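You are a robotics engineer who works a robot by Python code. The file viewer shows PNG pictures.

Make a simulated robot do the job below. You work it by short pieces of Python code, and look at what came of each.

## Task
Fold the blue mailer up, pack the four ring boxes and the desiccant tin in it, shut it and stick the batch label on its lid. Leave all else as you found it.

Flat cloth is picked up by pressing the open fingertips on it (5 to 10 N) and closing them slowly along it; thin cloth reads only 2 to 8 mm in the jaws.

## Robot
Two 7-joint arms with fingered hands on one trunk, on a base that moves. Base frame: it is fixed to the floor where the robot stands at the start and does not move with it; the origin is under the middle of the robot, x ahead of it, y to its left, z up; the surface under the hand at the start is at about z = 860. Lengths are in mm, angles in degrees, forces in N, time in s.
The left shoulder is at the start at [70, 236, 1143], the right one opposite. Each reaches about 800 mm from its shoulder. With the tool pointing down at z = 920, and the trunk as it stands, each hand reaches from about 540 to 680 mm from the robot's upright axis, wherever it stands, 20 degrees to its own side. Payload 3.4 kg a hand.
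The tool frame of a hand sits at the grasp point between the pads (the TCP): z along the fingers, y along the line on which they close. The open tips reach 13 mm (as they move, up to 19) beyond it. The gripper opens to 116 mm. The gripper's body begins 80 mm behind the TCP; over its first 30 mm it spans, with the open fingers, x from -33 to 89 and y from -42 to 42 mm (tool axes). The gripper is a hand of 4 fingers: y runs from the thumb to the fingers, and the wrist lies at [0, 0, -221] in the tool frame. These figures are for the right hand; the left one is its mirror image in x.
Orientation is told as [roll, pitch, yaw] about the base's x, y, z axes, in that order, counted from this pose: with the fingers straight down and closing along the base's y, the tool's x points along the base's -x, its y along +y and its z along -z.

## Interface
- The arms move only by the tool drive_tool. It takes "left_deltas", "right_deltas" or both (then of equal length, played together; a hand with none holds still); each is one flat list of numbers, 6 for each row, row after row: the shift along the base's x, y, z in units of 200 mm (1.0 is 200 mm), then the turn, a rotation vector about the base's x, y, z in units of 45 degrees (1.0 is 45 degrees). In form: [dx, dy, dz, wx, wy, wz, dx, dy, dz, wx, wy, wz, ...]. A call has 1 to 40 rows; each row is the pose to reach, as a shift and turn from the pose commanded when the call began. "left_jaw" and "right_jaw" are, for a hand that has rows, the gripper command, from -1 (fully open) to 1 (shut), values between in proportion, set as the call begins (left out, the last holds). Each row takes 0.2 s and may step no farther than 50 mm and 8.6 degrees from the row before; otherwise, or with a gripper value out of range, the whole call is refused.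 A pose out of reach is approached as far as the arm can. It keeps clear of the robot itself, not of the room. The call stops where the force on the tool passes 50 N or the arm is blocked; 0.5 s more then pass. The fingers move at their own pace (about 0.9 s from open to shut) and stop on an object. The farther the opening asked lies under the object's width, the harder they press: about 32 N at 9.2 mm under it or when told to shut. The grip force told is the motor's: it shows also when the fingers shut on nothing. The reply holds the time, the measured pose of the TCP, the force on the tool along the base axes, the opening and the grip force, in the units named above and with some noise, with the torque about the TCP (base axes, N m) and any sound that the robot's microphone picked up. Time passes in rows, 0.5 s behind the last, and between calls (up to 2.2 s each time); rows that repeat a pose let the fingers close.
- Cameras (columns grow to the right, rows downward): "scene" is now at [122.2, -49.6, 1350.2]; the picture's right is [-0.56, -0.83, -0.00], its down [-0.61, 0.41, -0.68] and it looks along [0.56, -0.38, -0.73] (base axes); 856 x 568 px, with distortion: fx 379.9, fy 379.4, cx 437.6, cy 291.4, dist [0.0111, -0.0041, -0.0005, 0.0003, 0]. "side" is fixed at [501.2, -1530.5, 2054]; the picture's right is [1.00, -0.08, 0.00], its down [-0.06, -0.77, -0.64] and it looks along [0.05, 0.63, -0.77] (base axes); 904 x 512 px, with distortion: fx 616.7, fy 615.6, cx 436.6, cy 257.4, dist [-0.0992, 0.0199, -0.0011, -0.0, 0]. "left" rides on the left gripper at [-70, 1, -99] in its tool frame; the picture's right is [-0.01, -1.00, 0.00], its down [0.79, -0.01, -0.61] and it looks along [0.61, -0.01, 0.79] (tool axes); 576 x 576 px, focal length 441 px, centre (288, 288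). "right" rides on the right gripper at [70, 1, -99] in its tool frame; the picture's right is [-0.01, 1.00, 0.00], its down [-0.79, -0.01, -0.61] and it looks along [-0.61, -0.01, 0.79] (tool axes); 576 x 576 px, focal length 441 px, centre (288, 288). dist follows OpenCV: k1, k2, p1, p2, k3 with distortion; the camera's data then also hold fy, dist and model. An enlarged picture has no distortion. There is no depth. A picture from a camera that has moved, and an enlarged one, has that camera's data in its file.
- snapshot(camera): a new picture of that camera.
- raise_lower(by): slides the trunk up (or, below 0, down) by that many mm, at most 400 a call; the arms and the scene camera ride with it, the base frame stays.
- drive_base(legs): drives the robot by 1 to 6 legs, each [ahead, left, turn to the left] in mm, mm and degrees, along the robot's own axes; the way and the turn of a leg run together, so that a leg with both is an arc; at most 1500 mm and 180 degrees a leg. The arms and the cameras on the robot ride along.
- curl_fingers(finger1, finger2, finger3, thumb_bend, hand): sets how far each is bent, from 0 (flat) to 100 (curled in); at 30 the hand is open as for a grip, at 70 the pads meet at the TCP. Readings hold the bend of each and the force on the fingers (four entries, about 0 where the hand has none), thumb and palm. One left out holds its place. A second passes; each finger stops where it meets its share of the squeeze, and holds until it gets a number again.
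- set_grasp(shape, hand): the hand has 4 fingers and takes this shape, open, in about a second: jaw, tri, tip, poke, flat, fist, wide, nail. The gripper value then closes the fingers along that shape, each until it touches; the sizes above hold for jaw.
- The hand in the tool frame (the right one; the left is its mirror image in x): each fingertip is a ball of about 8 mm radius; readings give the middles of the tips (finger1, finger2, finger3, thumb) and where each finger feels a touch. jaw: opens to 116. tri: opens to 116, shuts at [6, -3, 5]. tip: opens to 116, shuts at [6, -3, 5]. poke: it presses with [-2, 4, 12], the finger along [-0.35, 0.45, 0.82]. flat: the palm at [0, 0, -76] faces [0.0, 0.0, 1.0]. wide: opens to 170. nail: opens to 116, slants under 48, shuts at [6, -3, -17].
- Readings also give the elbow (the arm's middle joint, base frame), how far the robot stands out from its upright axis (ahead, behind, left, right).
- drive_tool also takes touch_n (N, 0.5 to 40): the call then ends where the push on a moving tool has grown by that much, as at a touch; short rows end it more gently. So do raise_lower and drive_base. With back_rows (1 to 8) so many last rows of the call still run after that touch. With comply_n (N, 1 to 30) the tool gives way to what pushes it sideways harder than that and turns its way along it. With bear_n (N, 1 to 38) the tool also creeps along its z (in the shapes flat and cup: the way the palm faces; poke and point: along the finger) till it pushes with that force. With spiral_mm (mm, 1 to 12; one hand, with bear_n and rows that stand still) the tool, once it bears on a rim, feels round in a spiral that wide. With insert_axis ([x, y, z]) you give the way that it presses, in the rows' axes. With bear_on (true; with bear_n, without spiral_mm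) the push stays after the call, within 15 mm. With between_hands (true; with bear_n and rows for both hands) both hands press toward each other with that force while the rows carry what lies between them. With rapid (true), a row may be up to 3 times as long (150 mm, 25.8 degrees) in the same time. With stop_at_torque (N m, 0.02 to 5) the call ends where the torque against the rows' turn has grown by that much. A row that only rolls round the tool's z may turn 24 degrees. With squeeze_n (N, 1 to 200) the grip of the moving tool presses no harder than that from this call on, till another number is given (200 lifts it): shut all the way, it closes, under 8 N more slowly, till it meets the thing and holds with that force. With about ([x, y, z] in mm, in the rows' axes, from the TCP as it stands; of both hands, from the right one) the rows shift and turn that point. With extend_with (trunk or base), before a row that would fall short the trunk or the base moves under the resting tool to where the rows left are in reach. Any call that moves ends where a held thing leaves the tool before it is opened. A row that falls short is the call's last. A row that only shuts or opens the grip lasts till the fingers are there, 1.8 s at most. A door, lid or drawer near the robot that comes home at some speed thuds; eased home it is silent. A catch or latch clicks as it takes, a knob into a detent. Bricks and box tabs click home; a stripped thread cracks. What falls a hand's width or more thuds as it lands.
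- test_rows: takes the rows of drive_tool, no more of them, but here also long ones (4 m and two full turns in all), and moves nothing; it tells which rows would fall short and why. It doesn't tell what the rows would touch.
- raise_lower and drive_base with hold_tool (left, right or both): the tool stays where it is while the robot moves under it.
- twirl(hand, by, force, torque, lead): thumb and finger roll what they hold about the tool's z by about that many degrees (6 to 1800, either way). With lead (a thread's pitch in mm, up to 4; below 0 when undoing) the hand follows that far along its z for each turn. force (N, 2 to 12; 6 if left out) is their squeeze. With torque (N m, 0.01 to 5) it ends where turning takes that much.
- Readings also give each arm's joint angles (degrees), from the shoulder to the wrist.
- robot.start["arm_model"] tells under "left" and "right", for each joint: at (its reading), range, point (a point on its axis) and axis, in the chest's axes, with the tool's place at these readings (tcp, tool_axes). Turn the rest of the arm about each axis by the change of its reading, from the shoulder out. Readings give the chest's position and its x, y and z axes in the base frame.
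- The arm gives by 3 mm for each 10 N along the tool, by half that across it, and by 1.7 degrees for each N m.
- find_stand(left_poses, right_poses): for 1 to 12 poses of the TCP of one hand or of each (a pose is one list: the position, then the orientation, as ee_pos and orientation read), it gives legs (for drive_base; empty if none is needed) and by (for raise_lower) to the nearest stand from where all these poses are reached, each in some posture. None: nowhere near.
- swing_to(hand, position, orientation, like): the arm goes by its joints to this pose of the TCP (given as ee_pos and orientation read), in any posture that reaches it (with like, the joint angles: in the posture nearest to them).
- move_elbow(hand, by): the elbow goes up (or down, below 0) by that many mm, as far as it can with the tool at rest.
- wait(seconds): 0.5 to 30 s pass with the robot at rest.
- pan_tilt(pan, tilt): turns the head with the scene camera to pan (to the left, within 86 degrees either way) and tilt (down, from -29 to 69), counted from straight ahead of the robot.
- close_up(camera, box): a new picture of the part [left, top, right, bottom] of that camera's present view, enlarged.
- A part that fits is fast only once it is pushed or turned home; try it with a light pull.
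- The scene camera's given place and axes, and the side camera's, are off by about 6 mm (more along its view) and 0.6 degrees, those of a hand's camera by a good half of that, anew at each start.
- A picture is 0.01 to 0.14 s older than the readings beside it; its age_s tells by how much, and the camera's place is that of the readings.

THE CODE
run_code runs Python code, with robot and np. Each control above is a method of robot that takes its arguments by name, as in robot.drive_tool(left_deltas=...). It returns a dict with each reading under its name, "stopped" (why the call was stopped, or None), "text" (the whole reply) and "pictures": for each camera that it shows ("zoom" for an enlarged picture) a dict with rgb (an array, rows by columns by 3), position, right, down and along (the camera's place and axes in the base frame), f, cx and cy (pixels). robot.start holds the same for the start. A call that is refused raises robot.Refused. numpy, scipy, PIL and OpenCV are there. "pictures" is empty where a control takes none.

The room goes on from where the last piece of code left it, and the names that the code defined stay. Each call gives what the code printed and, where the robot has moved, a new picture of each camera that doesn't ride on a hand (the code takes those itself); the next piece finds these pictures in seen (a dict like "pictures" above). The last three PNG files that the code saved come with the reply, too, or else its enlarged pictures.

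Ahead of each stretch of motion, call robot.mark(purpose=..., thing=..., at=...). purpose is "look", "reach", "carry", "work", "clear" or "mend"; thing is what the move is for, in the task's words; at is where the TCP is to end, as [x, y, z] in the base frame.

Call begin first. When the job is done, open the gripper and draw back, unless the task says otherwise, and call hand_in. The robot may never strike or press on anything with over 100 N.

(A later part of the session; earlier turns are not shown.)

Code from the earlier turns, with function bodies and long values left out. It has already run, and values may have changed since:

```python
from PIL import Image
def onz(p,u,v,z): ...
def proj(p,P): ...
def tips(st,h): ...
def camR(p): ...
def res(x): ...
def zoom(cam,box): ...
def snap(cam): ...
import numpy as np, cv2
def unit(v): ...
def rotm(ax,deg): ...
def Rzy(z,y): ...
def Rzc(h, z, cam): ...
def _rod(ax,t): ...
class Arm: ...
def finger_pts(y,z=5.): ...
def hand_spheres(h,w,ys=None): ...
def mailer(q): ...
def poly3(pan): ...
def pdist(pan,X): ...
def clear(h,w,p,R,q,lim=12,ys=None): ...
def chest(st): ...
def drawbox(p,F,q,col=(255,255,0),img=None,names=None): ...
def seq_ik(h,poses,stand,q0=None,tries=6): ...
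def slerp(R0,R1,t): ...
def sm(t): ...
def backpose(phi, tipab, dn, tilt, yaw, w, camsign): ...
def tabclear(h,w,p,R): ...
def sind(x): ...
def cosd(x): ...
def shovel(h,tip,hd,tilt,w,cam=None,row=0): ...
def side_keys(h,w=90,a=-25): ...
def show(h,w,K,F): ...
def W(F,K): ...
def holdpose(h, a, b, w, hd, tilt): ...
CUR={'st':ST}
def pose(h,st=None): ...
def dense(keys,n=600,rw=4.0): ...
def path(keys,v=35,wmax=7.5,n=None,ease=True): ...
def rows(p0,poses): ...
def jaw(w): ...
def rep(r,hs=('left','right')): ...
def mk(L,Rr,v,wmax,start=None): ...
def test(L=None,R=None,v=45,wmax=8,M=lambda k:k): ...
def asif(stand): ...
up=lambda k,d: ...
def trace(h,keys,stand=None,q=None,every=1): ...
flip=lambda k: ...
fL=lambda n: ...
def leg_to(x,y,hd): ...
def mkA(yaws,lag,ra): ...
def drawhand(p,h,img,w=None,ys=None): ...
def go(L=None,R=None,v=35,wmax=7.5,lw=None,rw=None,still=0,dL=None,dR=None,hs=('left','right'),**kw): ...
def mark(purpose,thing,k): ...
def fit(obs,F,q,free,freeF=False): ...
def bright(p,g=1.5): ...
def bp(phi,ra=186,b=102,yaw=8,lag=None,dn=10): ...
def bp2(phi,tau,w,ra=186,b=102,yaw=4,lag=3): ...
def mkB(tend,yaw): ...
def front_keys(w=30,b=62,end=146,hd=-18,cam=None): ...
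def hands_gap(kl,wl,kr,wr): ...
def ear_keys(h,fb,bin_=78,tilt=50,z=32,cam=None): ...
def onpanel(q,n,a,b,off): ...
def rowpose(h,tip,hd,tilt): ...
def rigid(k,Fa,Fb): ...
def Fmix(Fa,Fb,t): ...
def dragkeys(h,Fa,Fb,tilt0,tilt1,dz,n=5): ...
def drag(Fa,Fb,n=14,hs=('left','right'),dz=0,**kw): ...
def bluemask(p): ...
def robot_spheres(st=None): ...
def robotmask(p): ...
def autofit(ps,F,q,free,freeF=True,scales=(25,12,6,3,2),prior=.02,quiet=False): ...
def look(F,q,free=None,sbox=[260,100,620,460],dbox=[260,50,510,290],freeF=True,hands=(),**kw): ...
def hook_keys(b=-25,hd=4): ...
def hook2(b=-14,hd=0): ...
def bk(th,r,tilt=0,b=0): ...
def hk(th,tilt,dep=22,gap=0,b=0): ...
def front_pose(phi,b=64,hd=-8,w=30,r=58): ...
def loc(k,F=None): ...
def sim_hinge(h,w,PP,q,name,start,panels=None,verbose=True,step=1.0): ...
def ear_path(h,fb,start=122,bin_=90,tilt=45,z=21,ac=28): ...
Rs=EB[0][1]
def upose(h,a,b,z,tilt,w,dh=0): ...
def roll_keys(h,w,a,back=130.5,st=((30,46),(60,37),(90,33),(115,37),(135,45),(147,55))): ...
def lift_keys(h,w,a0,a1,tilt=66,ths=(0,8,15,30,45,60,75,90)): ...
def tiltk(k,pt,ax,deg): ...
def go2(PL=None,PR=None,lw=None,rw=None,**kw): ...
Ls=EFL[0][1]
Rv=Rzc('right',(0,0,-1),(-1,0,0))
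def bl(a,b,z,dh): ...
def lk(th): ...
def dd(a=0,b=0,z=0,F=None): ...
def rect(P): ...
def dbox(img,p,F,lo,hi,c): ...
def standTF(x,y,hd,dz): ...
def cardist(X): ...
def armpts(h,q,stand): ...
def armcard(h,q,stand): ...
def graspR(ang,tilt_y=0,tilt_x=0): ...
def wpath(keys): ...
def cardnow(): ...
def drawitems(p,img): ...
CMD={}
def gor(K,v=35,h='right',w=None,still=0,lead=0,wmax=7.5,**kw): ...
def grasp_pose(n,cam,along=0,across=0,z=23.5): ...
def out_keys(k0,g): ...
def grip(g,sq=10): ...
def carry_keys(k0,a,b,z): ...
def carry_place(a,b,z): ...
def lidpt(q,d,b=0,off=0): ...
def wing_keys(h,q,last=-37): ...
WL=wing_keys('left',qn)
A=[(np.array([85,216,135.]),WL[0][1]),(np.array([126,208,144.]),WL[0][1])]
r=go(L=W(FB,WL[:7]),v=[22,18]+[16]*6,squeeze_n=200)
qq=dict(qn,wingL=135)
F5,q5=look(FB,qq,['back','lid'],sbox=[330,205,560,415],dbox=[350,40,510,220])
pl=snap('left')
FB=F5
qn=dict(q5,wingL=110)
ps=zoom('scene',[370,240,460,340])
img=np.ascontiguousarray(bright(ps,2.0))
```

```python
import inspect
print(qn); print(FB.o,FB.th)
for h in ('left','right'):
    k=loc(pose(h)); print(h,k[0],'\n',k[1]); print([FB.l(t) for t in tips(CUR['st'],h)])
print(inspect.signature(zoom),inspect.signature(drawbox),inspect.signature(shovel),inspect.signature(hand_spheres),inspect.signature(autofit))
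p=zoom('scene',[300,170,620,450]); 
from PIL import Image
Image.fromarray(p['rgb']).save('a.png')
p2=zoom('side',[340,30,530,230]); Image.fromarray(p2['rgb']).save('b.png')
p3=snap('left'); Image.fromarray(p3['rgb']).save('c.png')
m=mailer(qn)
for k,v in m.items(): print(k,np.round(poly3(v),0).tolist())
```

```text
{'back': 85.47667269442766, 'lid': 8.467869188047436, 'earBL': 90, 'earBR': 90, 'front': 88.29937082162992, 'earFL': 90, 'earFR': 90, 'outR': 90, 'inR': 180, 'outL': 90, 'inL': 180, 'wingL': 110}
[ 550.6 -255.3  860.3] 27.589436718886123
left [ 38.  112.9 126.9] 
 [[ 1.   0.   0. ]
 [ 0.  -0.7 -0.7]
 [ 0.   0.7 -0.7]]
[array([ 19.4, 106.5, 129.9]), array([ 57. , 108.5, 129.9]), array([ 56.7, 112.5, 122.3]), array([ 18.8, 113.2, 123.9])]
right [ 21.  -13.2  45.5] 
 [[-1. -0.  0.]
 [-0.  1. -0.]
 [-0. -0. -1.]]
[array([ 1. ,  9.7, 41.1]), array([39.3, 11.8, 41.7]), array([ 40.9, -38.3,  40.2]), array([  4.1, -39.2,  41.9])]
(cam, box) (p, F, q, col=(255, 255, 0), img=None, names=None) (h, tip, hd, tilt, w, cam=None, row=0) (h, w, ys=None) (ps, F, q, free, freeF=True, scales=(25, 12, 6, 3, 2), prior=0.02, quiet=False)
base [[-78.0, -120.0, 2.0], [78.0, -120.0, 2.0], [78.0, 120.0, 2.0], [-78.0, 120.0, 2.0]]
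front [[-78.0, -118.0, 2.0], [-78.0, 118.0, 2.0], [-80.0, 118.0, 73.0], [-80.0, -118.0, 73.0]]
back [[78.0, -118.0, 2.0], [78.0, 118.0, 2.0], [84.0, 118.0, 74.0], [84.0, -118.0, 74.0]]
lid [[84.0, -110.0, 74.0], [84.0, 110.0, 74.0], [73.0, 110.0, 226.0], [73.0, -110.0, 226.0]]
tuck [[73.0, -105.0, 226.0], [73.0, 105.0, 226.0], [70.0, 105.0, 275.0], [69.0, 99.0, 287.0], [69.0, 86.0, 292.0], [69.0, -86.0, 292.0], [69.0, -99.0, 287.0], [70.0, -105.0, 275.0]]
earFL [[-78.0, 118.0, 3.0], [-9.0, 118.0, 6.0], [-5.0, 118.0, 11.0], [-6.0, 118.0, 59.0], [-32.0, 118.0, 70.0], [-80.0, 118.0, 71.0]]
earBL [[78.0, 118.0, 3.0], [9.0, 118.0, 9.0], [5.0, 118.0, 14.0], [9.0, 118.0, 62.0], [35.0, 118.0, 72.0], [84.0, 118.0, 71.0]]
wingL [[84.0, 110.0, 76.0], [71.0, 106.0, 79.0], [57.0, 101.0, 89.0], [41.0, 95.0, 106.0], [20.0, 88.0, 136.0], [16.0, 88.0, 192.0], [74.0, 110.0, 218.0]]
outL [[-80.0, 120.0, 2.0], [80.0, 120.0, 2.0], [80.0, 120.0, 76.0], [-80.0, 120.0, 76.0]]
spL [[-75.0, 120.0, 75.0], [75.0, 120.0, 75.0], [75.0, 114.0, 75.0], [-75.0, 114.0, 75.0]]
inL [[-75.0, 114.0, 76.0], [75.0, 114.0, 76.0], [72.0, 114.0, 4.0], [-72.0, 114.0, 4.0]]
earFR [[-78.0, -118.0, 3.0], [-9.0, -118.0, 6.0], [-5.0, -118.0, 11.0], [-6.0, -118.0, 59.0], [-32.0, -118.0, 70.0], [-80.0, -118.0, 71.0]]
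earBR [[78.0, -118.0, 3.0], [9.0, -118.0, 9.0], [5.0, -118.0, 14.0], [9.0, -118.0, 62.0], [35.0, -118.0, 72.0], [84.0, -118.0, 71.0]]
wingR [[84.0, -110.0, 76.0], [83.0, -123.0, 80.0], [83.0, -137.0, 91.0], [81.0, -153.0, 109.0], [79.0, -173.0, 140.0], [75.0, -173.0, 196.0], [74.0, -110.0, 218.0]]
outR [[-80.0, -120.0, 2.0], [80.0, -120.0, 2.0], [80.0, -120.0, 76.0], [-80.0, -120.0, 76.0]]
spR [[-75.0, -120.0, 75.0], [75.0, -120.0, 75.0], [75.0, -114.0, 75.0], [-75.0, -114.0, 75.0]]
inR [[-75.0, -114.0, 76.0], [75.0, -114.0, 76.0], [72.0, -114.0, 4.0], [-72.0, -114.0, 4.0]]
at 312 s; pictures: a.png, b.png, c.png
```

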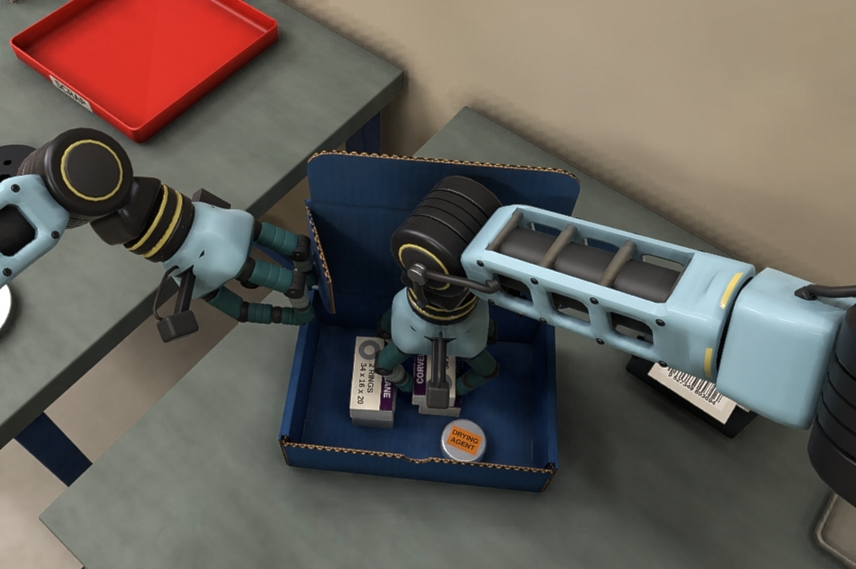

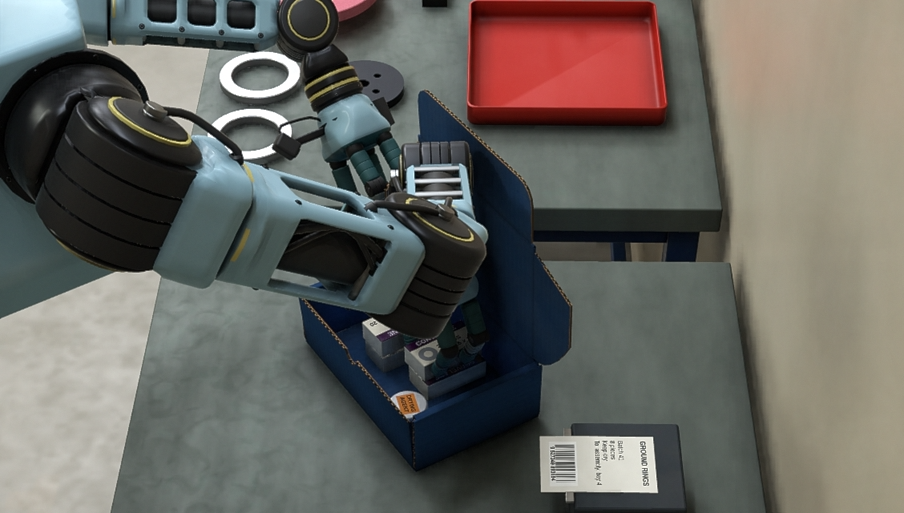

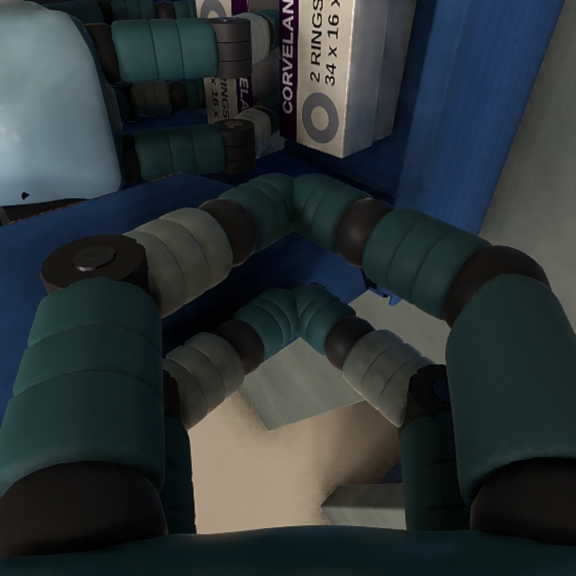

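```python
K=[(np.array(p,float),Ls) for p in ((29,108,127),(25,97,127),(29,86,126),(38,79,125),(48,76,124))]
for lid in (0,-8):
    print('lid',lid,lidpt(dict(qn,lid=lid),50))
    sim_hinge('left',0,K,dict(qn,lid=lid),'wingL',90)
for k in K: print(hands_gap(k,0,loc(pose('right')),37))
test(L=W(FB,K))
print(CMD)
```

```text
lid 0 [ 87.7   0.  124.1]
[ 29. 108. 127.] 119.0 {'wingL': (0.1, 'f2 tip')}
[ 25.  97. 127.] 128.0 {'wingL': (0.1, 'f2 tip')}
[ 29.  86. 126.] 140.0 {'wingL': (-0.3, 'f2 tip')}
[ 38.  79. 125.] 153.0 {'wingL': (-0.3, 'f2 tip')}
[ 48.  76. 124.] 166.0 {'wingL': (0.2, 'f2 tip')}
lid -8 [ 94.6   0.  123.1]
[ 29. 108. 127.] 115.0 {'wingL': (0.1, 'f2 tip')}
[ 25.  97. 127.] 123.0 {'wingL': (0.5, 'f2 tip')}
[ 29.  86. 126.] 133.0 {'wingL': (-0.2, 'f2 tip')}
[ 38.  79. 125.] 146.0 {'wingL': (-0.1, 'f2 tip')}
[ 48.  76. 124.] 158.0 {'wingL': (-0.1, 'f2 tip')}
(61, 'f2 tip', 'palm')
(50, 'f2 tip', 'palm')
(39, 'f2 tip', 'palm')
(33, 'f1 tip', 'palm')
(30, 'f1 tip', 'palm')
every row is in reach
left fingertips at the last pose, as now bent (base frame): [[545.0, -182.0, 986.0], [578.0, -164.0, 985.0], [576.0, -160.0, 978.0], [542.0, -176.0, 980.0]]
{'right': None}
at 312 s; pictures: scene, side
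```

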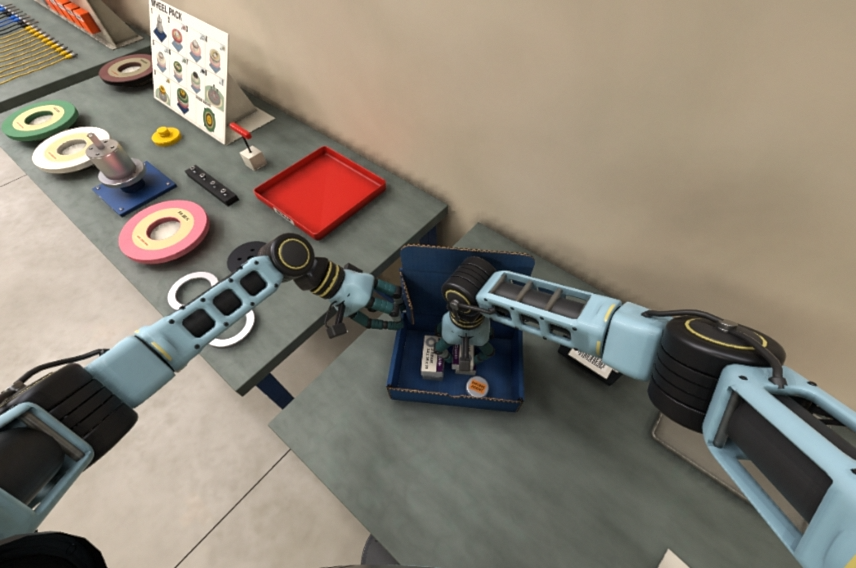

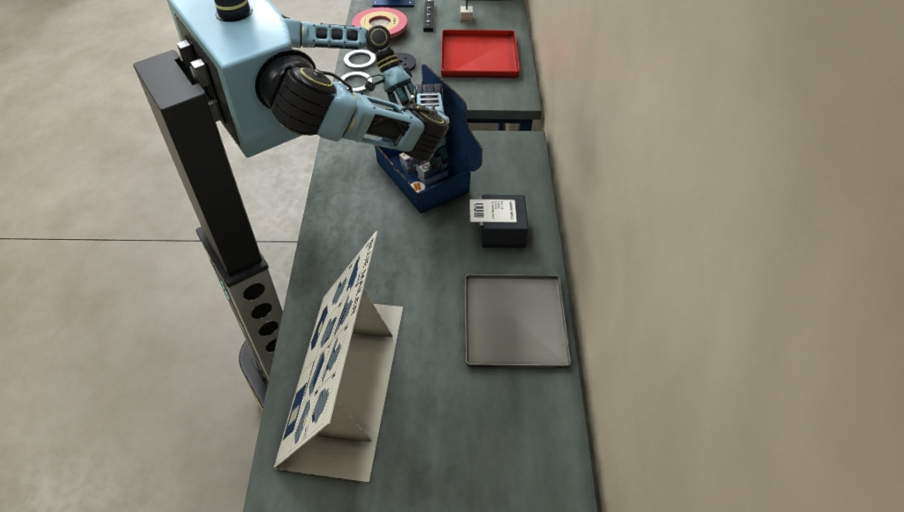

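```python
KW=W(FB,K)
mark('work','blue mailer: left lid wing',KW[-1])
r=gor(KW,v=14,h='left')
print(loc(pose('left'))[0],loc(pose('right'))[0],r['right_contact_force'])
F2,q2=look(FB,dict(qn,wingL=160,lid=0),['wingL','lid','back'],sbox=[330,205,580,425],dbox=[350,50,510,220])
```

```text
6 rows t 313.5 err [ 1.1 -2.2 -0.5] F [-2.6, 0.5, -0.5] w 1.0 ff [0.0, 0.5, 0.0, 0.0, 0.0] q [36, 27, -49, 70, 88, -65, -77]  []
[ 47.9  73.5 123.5] [ 20.8 -13.2  45.5] [3.1, -1.4, 6.8]
fit [ 550.5 -254.9] 27.6 {'back': 85.7, 'lid': 2.4, 'earBL': 90, 'earBR': 90, 'front': 88.3, 'earFL': 90, 'earFR': 90, 'outR': 90, 'inR': 180, 'outL': 90, 'inL': 180, 'wingL': 172.9} median 1.16 n 490
at 314 s; pictures: scene, side, a.png, b.png
```

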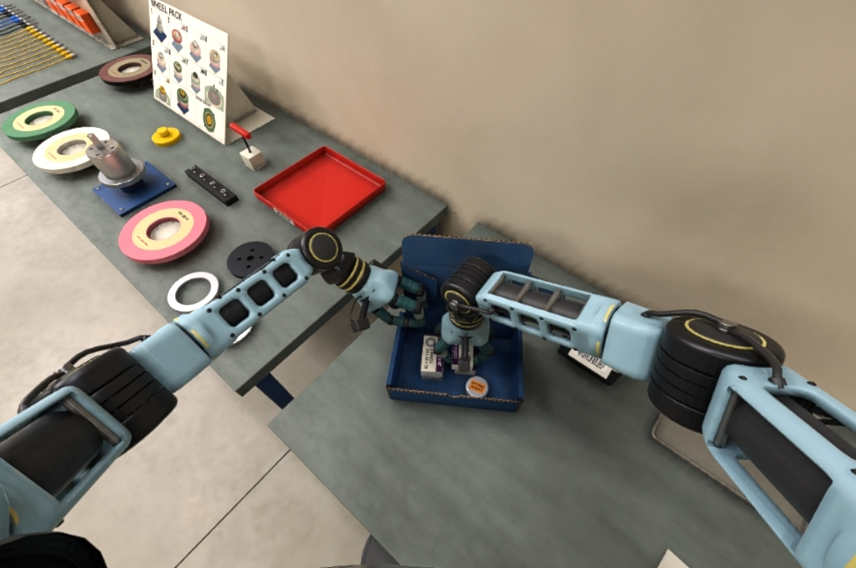

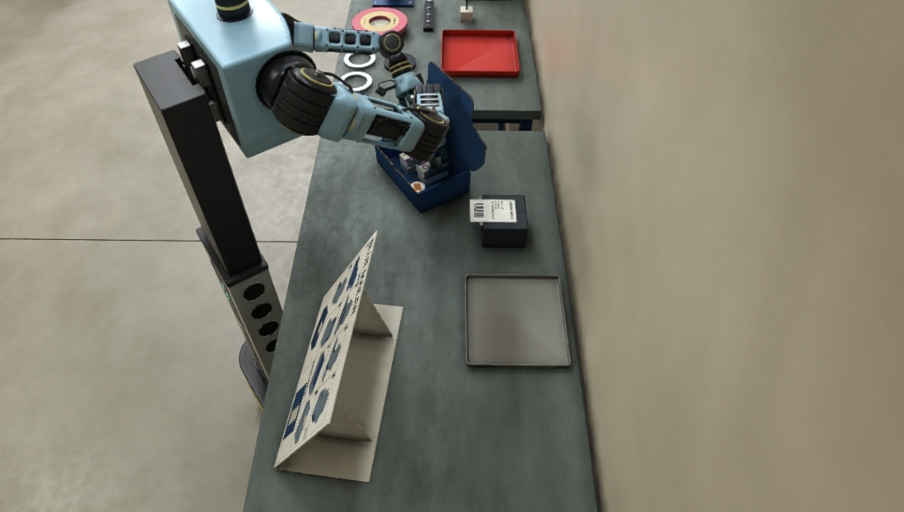

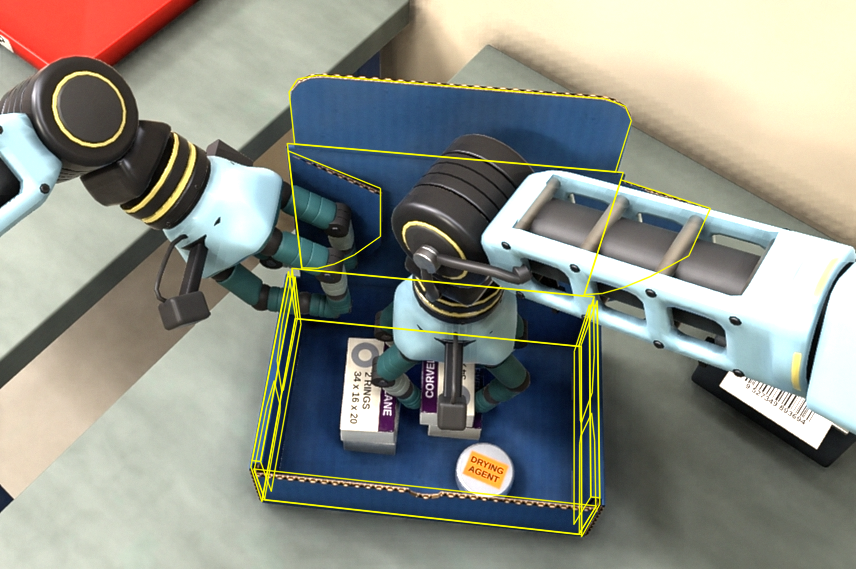

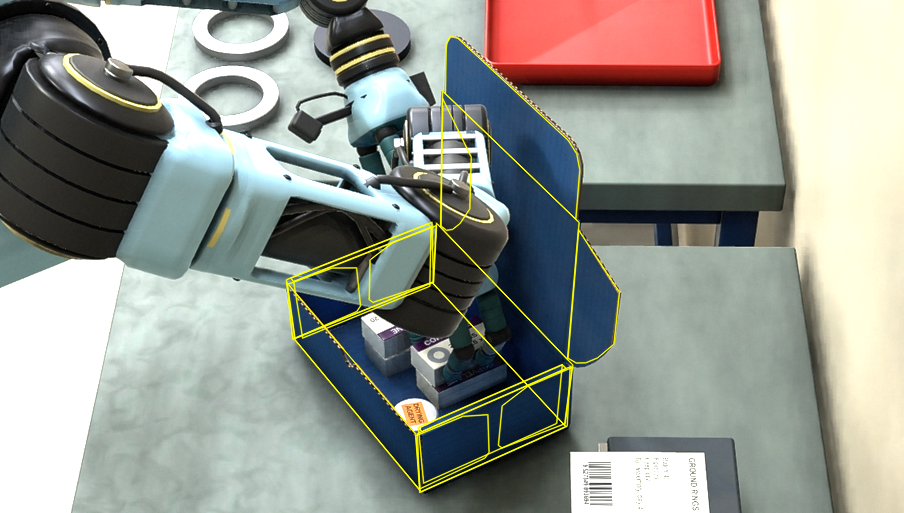

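```python
qn=dict(q2); 
p=snap('right'); Image.fromarray(bright(p['rgb']) if True else p['rgb']).save('a.png')
ps=zoom('scene',[410,320,510,400]); Image.fromarray(ps['rgb']).save('b.png')
pd_=zoom('side',[395,135,455,195]); Image.fromarray(pd_['rgb']).save('c.png')
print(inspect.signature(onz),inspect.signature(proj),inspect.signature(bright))
```

```text
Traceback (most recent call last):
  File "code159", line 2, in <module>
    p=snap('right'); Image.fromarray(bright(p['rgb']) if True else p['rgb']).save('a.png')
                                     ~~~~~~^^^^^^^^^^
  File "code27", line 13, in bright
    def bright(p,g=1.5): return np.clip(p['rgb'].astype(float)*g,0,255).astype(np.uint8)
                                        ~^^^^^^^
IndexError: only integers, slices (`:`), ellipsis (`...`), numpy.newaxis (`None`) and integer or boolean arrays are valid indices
at 314 s; pictures: none, as the robot has not moved
```

```python
p=snap('right'); Image.fromarray(bright(p)).save('a.png')
ps=zoom('scene',[410,320,510,400]); Image.fromarray(bright(ps)).save('b.png')
pd_=zoom('side',[395,135,455,195]); Image.fromarray(bright(pd_)).save('c.png')
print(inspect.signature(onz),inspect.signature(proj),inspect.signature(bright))
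```

```text
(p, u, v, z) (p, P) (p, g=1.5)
at 314 s; pictures: a.png, b.png, c.png
```

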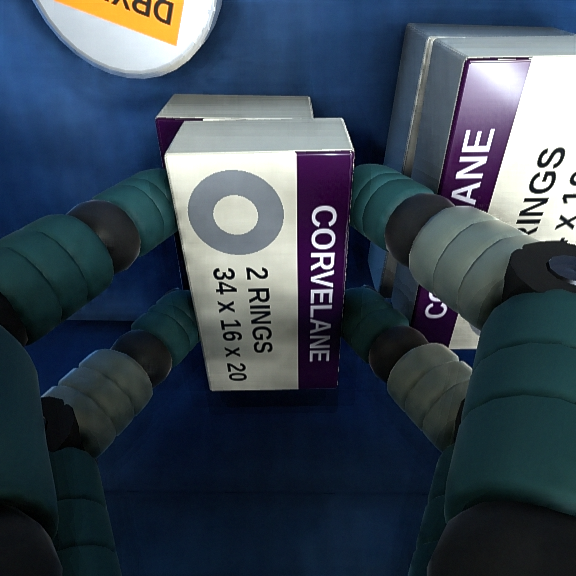

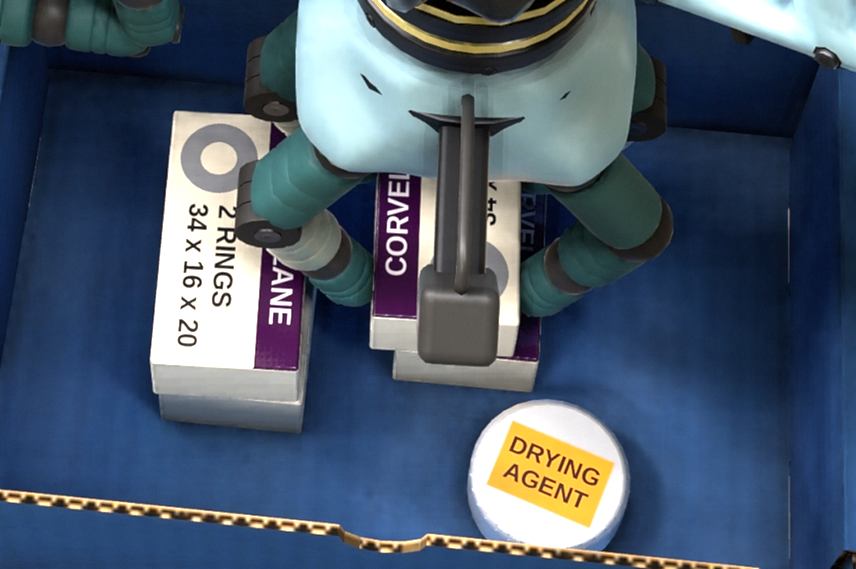

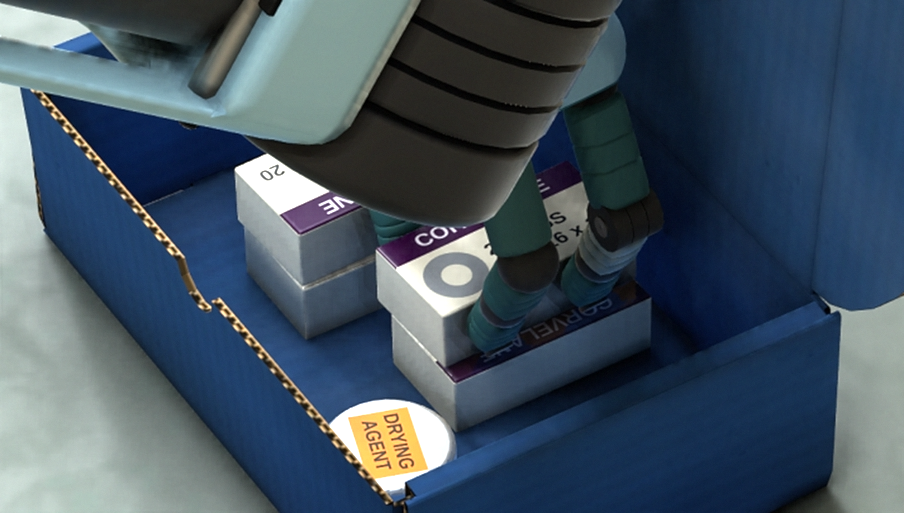

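```python
print(upose('left',-25,117.5,85,45,0)[0])
print([np.round(FB.l(t)-loc(pose('left'))[0],1) for t in tips(CUR['st'],'left')])
KL=[(np.array(p,float),Ls) for p in ((36,80,125),(20,91,125),(0,104,122),(-22,114,112),(-35,117,98),(-35,117,86))]
for lid in (0,10):
  for k in KL: print(lid,k[0],clear('left',0,k[0],k[1],dict(qn,lid=lid,wingL=88),12))
test(L=W(FB,KL))
trace('left',W(FB,KL))
```

```text
[-25.  127.4  83.6]
[array([-18.9,  -5.3,   3.1]), array([19.3, -6.4,  2.2]), array([18.6, -1.4, -4.7]), array([-19.2,   1.4,  -2.9])]
0 [ 36.  80. 125.] {'wingL': (-10.0, 'f2 prox')}
0 [ 20.  91. 125.] {'wingL': (-10.9, 'f2 prox')}
0 [  0. 104. 122.] {'wingL': (-2.4, 'f2 prox')}
0 [-22. 114. 112.] {}
0 [-35. 117.  98.] {'earFL': (8.7, 'f4 tip'), 'outL': (3.8, 'f3 tip'), 'spL': (3.8, 'f3 tip'), 'inL': (4.8, 'f3 tip')}
0 [-35. 117.  86.] {'earFL': (-3.2, 'f4 tip'), 'outL': (-7.9, 'f3 tip'), 'spL': (-8.2, 'f3 tip'), 'inL': (-4.2, 'f3 tip')}
10 [ 36.  80. 125.] {'lid': (4.3, 'palm'), 'wingL': (-10.7, 'f2 prox')}
10 [ 20.  91. 125.] {'wingL': (-10.2, 'f2 prox')}
10 [  0. 104. 122.] {'wingL': (-8.3, 'f2 prox')}
10 [-22. 114. 112.] {'wingL': (2.9, 'f2 prox')}
10 [-35. 117.  98.] {'earFL': (8.7, 'f4 tip'), 'outL': (3.8, 'f3 tip'), 'spL': (3.8, 'f3 tip'), 'inL': (4.8, 'f3 tip')}
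10 [-35. 117.  86.] {'earFL': (-3.2, 'f4 tip'), 'outL': (-7.9, 'f3 tip'), 'spL': (-8.2, 'f3 tip'), 'inL': (-4.2, 'f3 tip')}
every row is in reach
left fingertips at the last pose, as now bent (base frame): [[451.0, -182.0, 949.0], [485.0, -165.0, 948.0], [482.0, -160.0, 941.0], [448.0, -176.0, 942.0]]
0 [ 34  29 -49  74  87 -65 -76] err 0 marg 50 elbow [ 175.5  -47.5 1206. ]
1 [ 31  32 -48  79  87 -64 -75] err 0 marg 50 elbow [ 155.7  -41.1 1205.1]
2 [ 27  36 -47  84  88 -63 -75] err 0 marg 51 elbow [ 132.5  -35.5 1204.9]
3 [ 23  39 -46  88  88 -62 -76] err 0 marg 52 elbow [ 110.4  -34.  1203.8]
4 [ 20  40 -45  88  87 -60 -77] err 0 marg 53 elbow [ 100.2  -37.7 1200. ]
5 [ 19  38 -44  85  87 -60 -79] err 0 marg 55 elbow [ 102.6  -43.5 1195. ]
at 314 s; pictures: scene, side
```

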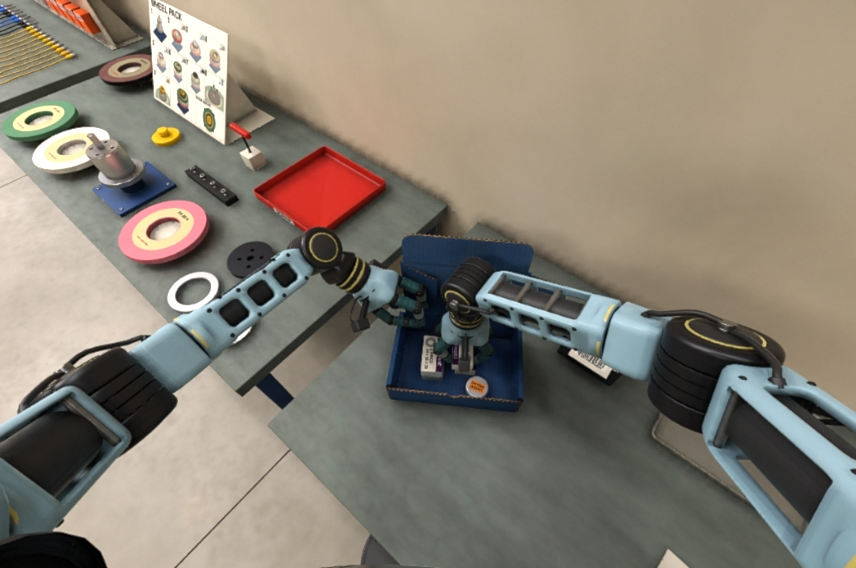

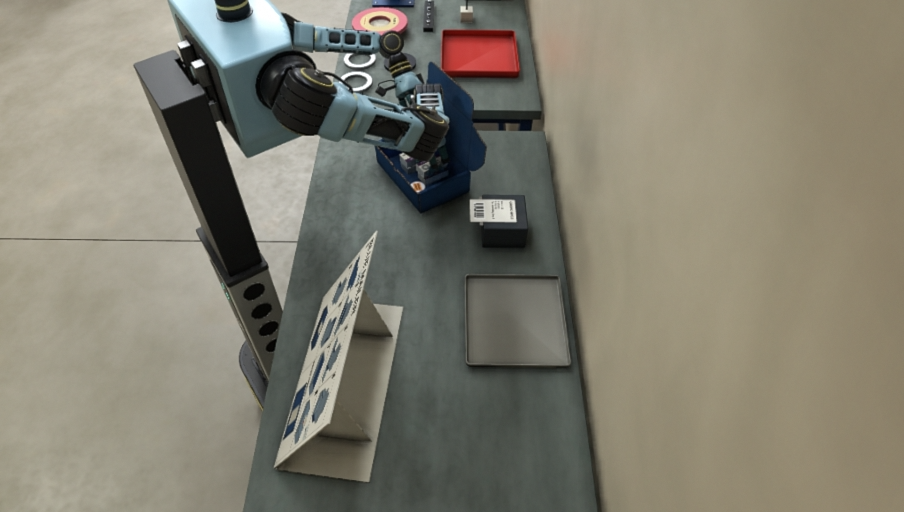

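```python
KL=[(np.array(p,float),Ls) for p in ((35,79,125),(17,89,125),(-4,101,123),(-24,112,114),(-35,117,99),(-35,117,87.5))]
PL=path([pose('left')]+W(FB,KL),v=18,wmax=7.5)
p0,R0=pose('right')
PR=[(p0+FB.R@np.array(d,float),R0) for d in ((0,0,3),(0,0,5.5),(0,-2,5.5),(0,-5,5.5),(0,-6.5,5.5),(0,-6.5,3.5),(0,-6.5,1.8))]
mark('clear','blue mailer: left lid wing; steady the left wall',PL[-1])
r=go2(PL,PR); CMD['left']=None; CMD['right']=None
print(loc(pose('left'))[0],loc(pose('right'))[0])
F2,q2=look(FB,dict(qn,wingL=90,lid=5),['wingL','lid','back'],sbox=[330,205,580,425],dbox=[350,50,510,220])
p=snap('right'); Image.fromarray(bright(p)).save('c.png')
```

```text
rows 8
t 315.7 stopped: None
  left [466.0, -166.5, 948.0] [45.0, 0.0, -152.4] F [1.1, 0.2, 2.1] T [0.01, -0.01, -0.03] w 0.9 g 31.8 ff [0.0, 0.0, 0.0, 0.0, 0.0, 0.0] q [21, 41, -48, 87, 90, -58, -79]
  right [577.7, -262.8, 905.3] [0.2, -0.1, 30.2] F [-0.8, -0.2, 3.5] T [-0.02, 0.04, 0.0] w 36.6 g 10.0 ff [8.8, 9.0, 9.5, 0.1, 8.8, 0.0] q [54, 11, -89, 64, -120, 70, 148]
  > right_touch: [[19.2, 18.5, 5.0], [-18.7, 19.4, 4.0], [-19.0, -21.5, 3.5], [17.6, -20.8, 4.2]]
  > left joints allow a turn about the tool's z of: [90.0, -250.0]
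  > right joints allow a turn about the tool's z of: [30.0, -320.0]
  > stops so far: 1, the hardest at 53 N
[-33.9 117.8  87.7] [ 20.5 -19.2  45. ]
fit [ 551.  -256.1] 27.8 {'back': 86.8, 'lid': 3.5, 'earBL': 90, 'earBR': 90, 'front': 88.3, 'earFL': 90, 'earFR': 90, 'outR': 90, 'inR': 180, 'outL': 90, 'inL': 180, 'wingL': 87.3} median 1.1 n 498
at 316 s; pictures: scene, side, a.png, b.png, c.png
```

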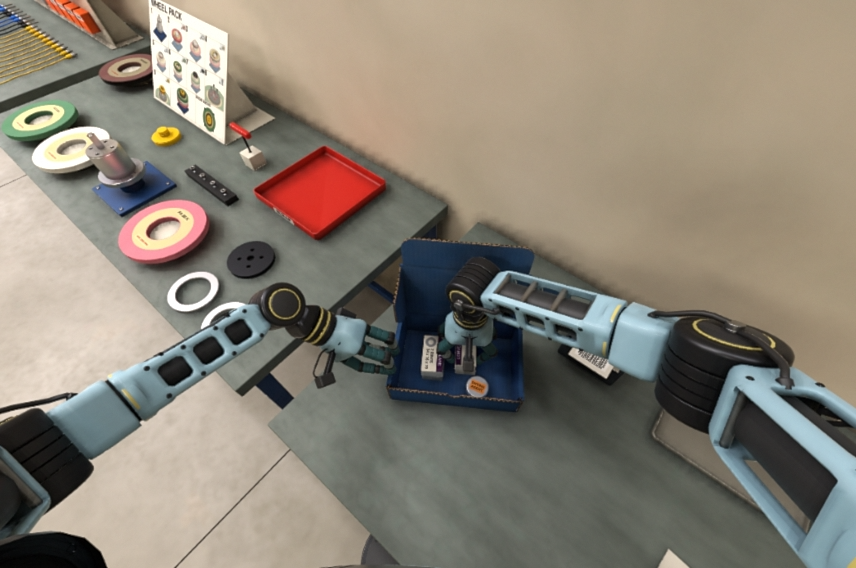

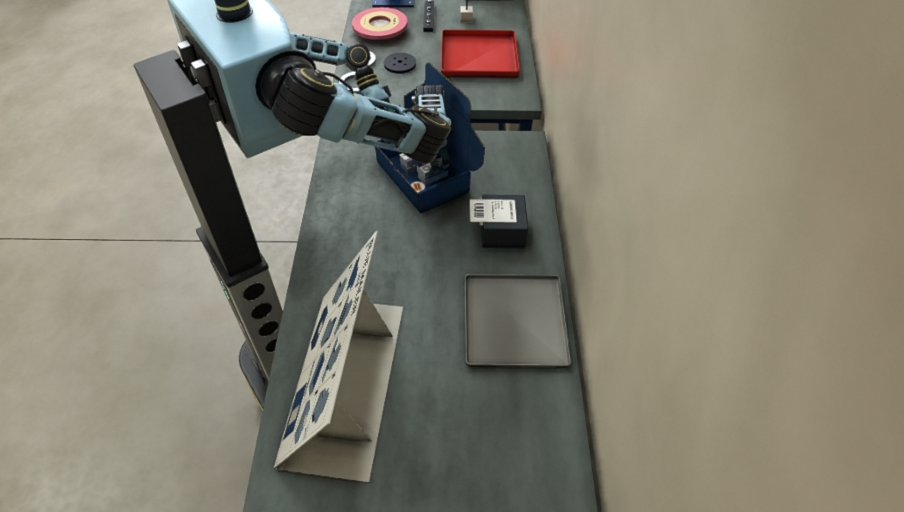

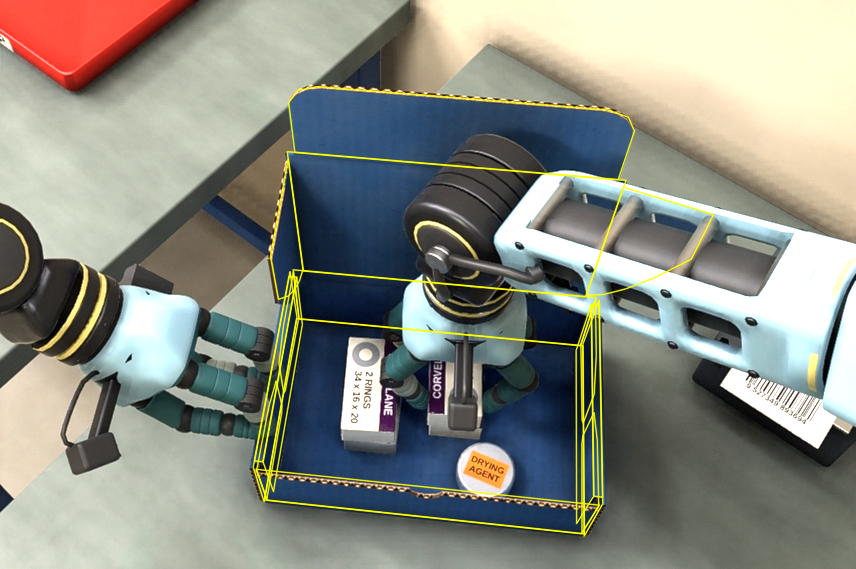

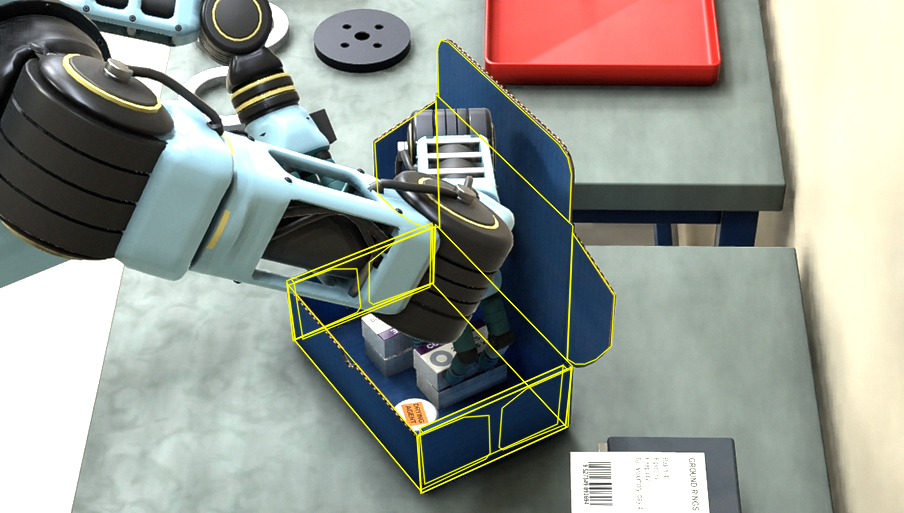

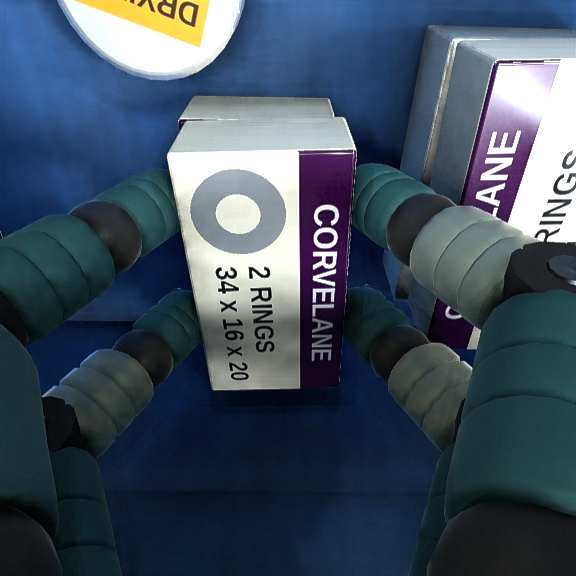

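```python
FB=F2; qn=dict(q2)
ps=zoom('scene',[470,335,540,415]); Image.fromarray(bright(ps,2.0)).save('a.png')
ps=zoom('scene',[375,320,445,400]); Image.fromarray(bright(ps,2.0)).save('b.png')
pd_=zoom('side',[410,160,480,215]); Image.fromarray(bright(pd_,1.8)).save('c.png')
```

```text
at 316 s; pictures: a.png, b.png, c.png
```

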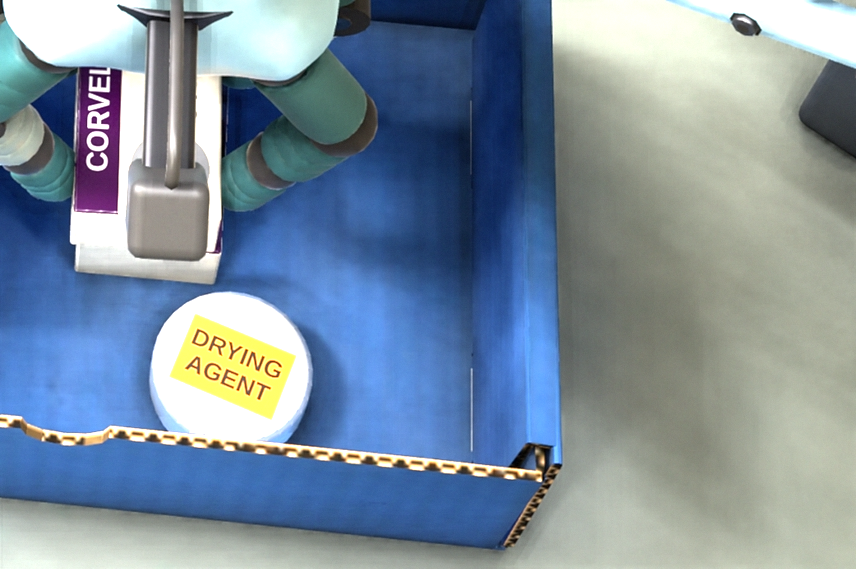

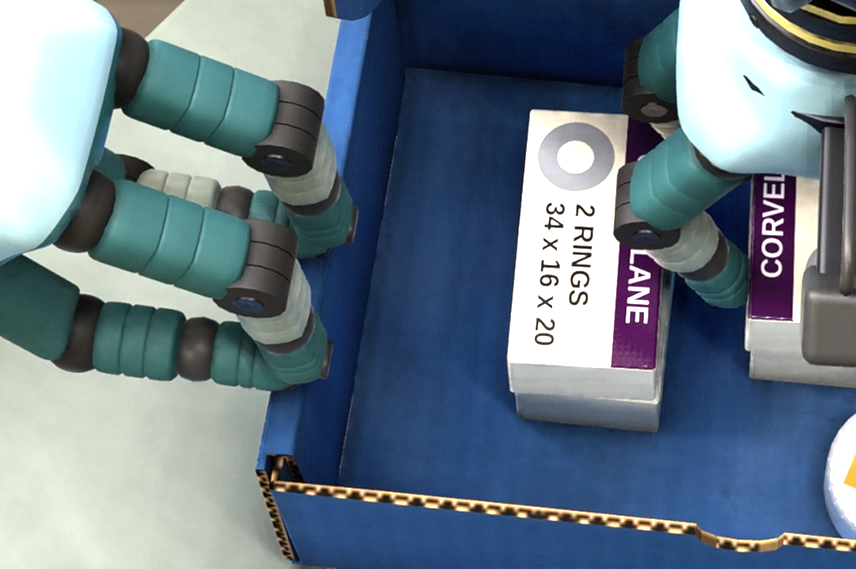

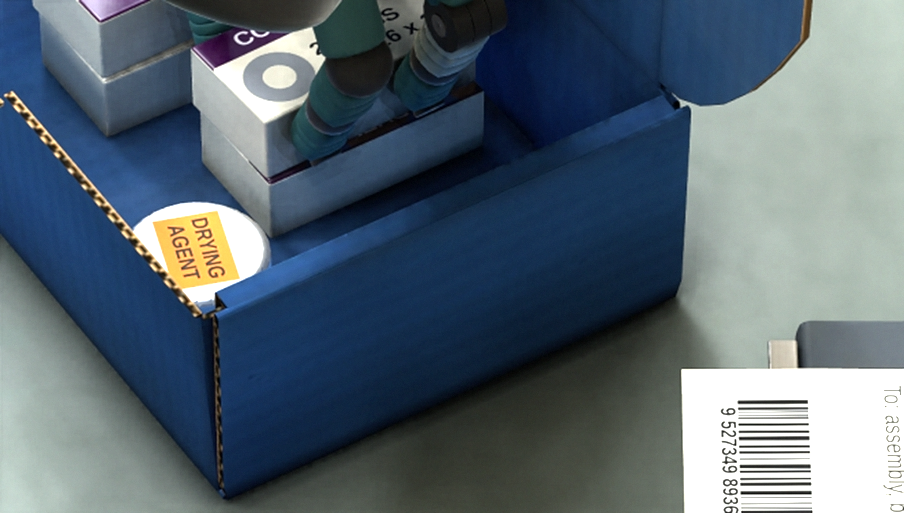

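```python
qn['wingR']=0
print(lidpt(qn,64),loc(pose('right'))[1],Rs)
p0,R0=loc(pose('right'))
K1=[(np.array([18,-21,98.]),Rv)]
K2=[(np.array([12,-65,125.]),slerp(Rv,Rs,.35)),(np.array([16,-140,143.]),slerp(Rv,Rs,.8)),(np.array([42,-193,143.]),Rs),(np.array([80,-199,140.]),Rs)]
PP=path([(p0,R0)]+K1,v=15)
for p,R in PP: print(np.round(p),clear('right',48,p,R,qn,15))
PP=path(K1+K2,v=15)
for p,R in PP: print(np.round(p),clear('right',30,p,R,qn,15),clear('right',0,p,R,qn,15))
def tipk(q,lam,z,L=48):
    a=83-(z-74)*np.sin(np.radians(lam)); t=np.radians(q)
    return (np.array([a-L*np.sin(t)+9.5*np.cos(t)-19,-(110+L*np.cos(t)+9.5*np.sin(t)+6),z]),Rs)
K3=[(np.array([81,-170,140.]),Rs)]+[tipk(q,l,z) for q,l,z in ((10,4,140),(35,5,140),(60,5,139),(85,3,137),(110,1,134),(135,0,130))]+[(np.array([36,-78,126.]),Rs),(np.array([47,-74,124.]),Rs)]
for lam in (0,5): 
    print('lam',lam); sim_hinge('right',0,K3,dict(qn,lid=3.5+lam),'wingR',0)
test(R=W(FB,K1+K2+K3))
trace('right',W(FB,K1+K2+K3))
```

```text
[ 81.6   0.  138.4] [[-1. -0.  0.]
 [-0.  1.  0.]
 [-0.  0. -1.]] [[-1.   0.   0. ]
 [ 0.   0.7  0.7]
 [ 0.   0.7 -0.7]]
[ 20. -19.  49.] {'lid': (4.8, 'block'), 'tuck': (11.3, 'wrist')}
[ 20. -19.  60.] {'lid': (5.2, 'block'), 'tuck': (11.7, 'wrist')}
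[ 19. -20.  71.] {'lid': (5.6, 'block'), 'tuck': (12.1, 'wrist')}
[ 19. -20.  83.] {'lid': (6.1, 'block'), 'tuck': (13.6, 'wrist')}
[ 18. -21.  94.] {'lid': (6.5, 'block'), 'tuck': (11.0, 'block')}
[ 18. -21.  98.] {'lid': (6.6, 'block'), 'tuck': (8.9, 'block')}
[ 17. -25. 101.] {'lid': (7.6, 'block'), 'tuck': (8.6, 'block')} {'lid': (7.6, 'block'), 'tuck': (8.6, 'block')}
[ 15. -36. 109.] {'lid': (9.8, 'block'), 'tuck': (9.8, 'block')} {'lid': (9.8, 'block'), 'tuck': (9.8, 'block')}
[ 13. -49. 117.] {'lid': (11.7, 'block'), 'tuck': (11.5, 'block')} {'lid': (11.7, 'block'), 'tuck': (11.5, 'block')}
[ 12. -62. 124.] {'lid': (12.6, 'block'), 'tuck': (12.4, 'block')} {'lid': (12.6, 'block'), 'tuck': (12.4, 'block')}
[ 12. -75. 129.] {'lid': (12.5, 'block'), 'tuck': (13.0, 'block'), 'wingR': (12.8, 'block')} {'lid': (12.5, 'block'), 'tuck': (13.0, 'block'), 'wingR': (12.8, 'block')}
[ 12. -89. 133.] {'wingR': (14.3, 'block')} {'wingR': (14.3, 'block')}
[  13. -103.  138.] {} {}
[  14. -118.  141.] {} {}
[  15. -132.  143.] {} {}
[  17. -147.  143.] {} {}
[  21. -161.  143.] {} {}
[  27. -174.  143.] {} {}
[  34. -187.  143.] {} {}
[  46. -195.  143.] {'wingR': (6.6, 'f2 tip')} {'wingR': (10.6, 'f2 tip')}
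[  61. -198.  142.] {'wingR': (-4.7, 'f2 tip')} {'wingR': (5.6, 'f2 tip')}
[  74. -199.  141.] {'wingR': (3.7, 'f2 tip')} {'wingR': (10.6, 'f2 tip')}
[  80. -199.  140.] {'wingR': (8.9, 'f2 tip')} {'wingR': (14.4, 'f2 tip')}
lam 0
[  81. -170.  140.] 0 {'wingR': (7.1, 'f2 prox')}
[  60.4 -164.9  140. ] 15.0 {'wingR': (-0.2, 'f2 prox')}
[  38.5 -160.8  140. ] 42.0 {'wingR': (0.4, 'f2 tip')}
[  21.5 -148.2  139. ] 66.0 {'wingR': (0.3, 'f2 tip')}
[  13.7 -129.6  137. ] 89.0 {'wingR': (0.1, 'f2 tip')}
[  14.6 -108.5  134. ] 114.0 {'wingR': (0.3, 'f2 tip')}
[ 23.3 -88.8 130. ] 139.0 {'wingR': (0.2, 'f2 tip')}
[ 36. -78. 126.] 159.0 {'wingR': (0.4, 'f2 prox')}
[ 47. -74. 124.] 174.0 {'lid': (1.0, 'palm'), 'wingR': (-0.3, 'f2 prox')}
lam 5
[  81. -170.  140.] 26.0 {'wingR': (0.5, 'f1 tip')}
[  60.4 -164.9  140. ] 47.0 {'wingR': (0.7, 'f1 tip')}
[  38.5 -160.8  140. ] 60.0 {'wingR': (0.4, 'f1 tip')}
[  21.5 -148.2  139. ] 63.0 {'wingR': (0.4, 'f2 tip')}
[  13.7 -129.6  137. ] 89.0 {'wingR': (0.2, 'f2 tip')}
[  14.6 -108.5  134. ] 117.0 {'wingR': (0.3, 'f2 tip')}
[ 23.3 -88.8 130. ] 147.0 {'wingR': (0.1, 'f2 prox')}
[ 36. -78. 126.] 170.0 {'lid': (2.5, 'palm'), 'wingR': (-0.2, 'f2 prox')}
[ 47. -74. 124.] 200.0 {'lid': (-7.3, 'palm'), 'tuck': (5.5, 'palm'), 'wingR': (-7.3, 'palm')}
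every row is in reach
right fingertips at the last pose, as now bent (base frame): [[599.0, -289.0, 996.0], [633.0, -272.0, 996.0], [650.0, -304.0, 961.0], [617.0, -322.0, 961.0]]
0 [  49   15  -74   76 -129   83  149] err 0 marg 23 elbow [ 540.2 -564.2 1233. ]
1 [  40   32  -61   92 -121   76  140] err 0 marg 23 elbow [ 542.5 -654.8 1224.5]
2 [ 32  50 -52  92 -91  62 114] err 0 marg 33 elbow [ 534.9 -740.5 1249.4]
3 [ 34  51 -52  76 -71  64  92] err 0 marg 51 elbow [ 540.5 -742.5 1258.4]
4 [ 44  45 -59  62 -68  67  87] err 0 marg 48 elbow [ 559.3 -705.2 1262.5]
5 [ 46  44 -64  64 -66  63  90] err 0 marg 48 elbow [ 563.4 -697.8 1265.3]
6 [ 45  48 -67  72 -65  59  92] err 0 marg 52 elbow [ 560.  -717.5 1270.7]
7 [ 44  52 -68  79 -65  56  94] err 0 marg 56 elbow [ 555.2 -735.7 1275.9]
8 [ 43  54 -70  85 -66  52  97] err 0 marg 59 elbow [ 552.  -744.4 1277.9]
9 [ 43  54 -71  87 -68  50 100] err 0 marg 57 elbow [ 552.  -741.9 1275.6]
10 [ 44  51 -72  87 -70  48 103] err 0 marg 57 elbow [ 554.4 -730.4 1270.5]
11 [ 45  47 -74  84 -72  48 104] err 0 marg 57 elbow [ 557.8 -712.6 1264.2]
12 [ 46  43 -74  80 -72  48 104] err 0 marg 60 elbow [ 560.4 -695.6 1259.6]
13 [ 47  41 -74  76 -71  49 103] err 0 marg 64 elbow [ 562.2 -683.6 1257.4]
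at 316 s; pictures: scene, side
```

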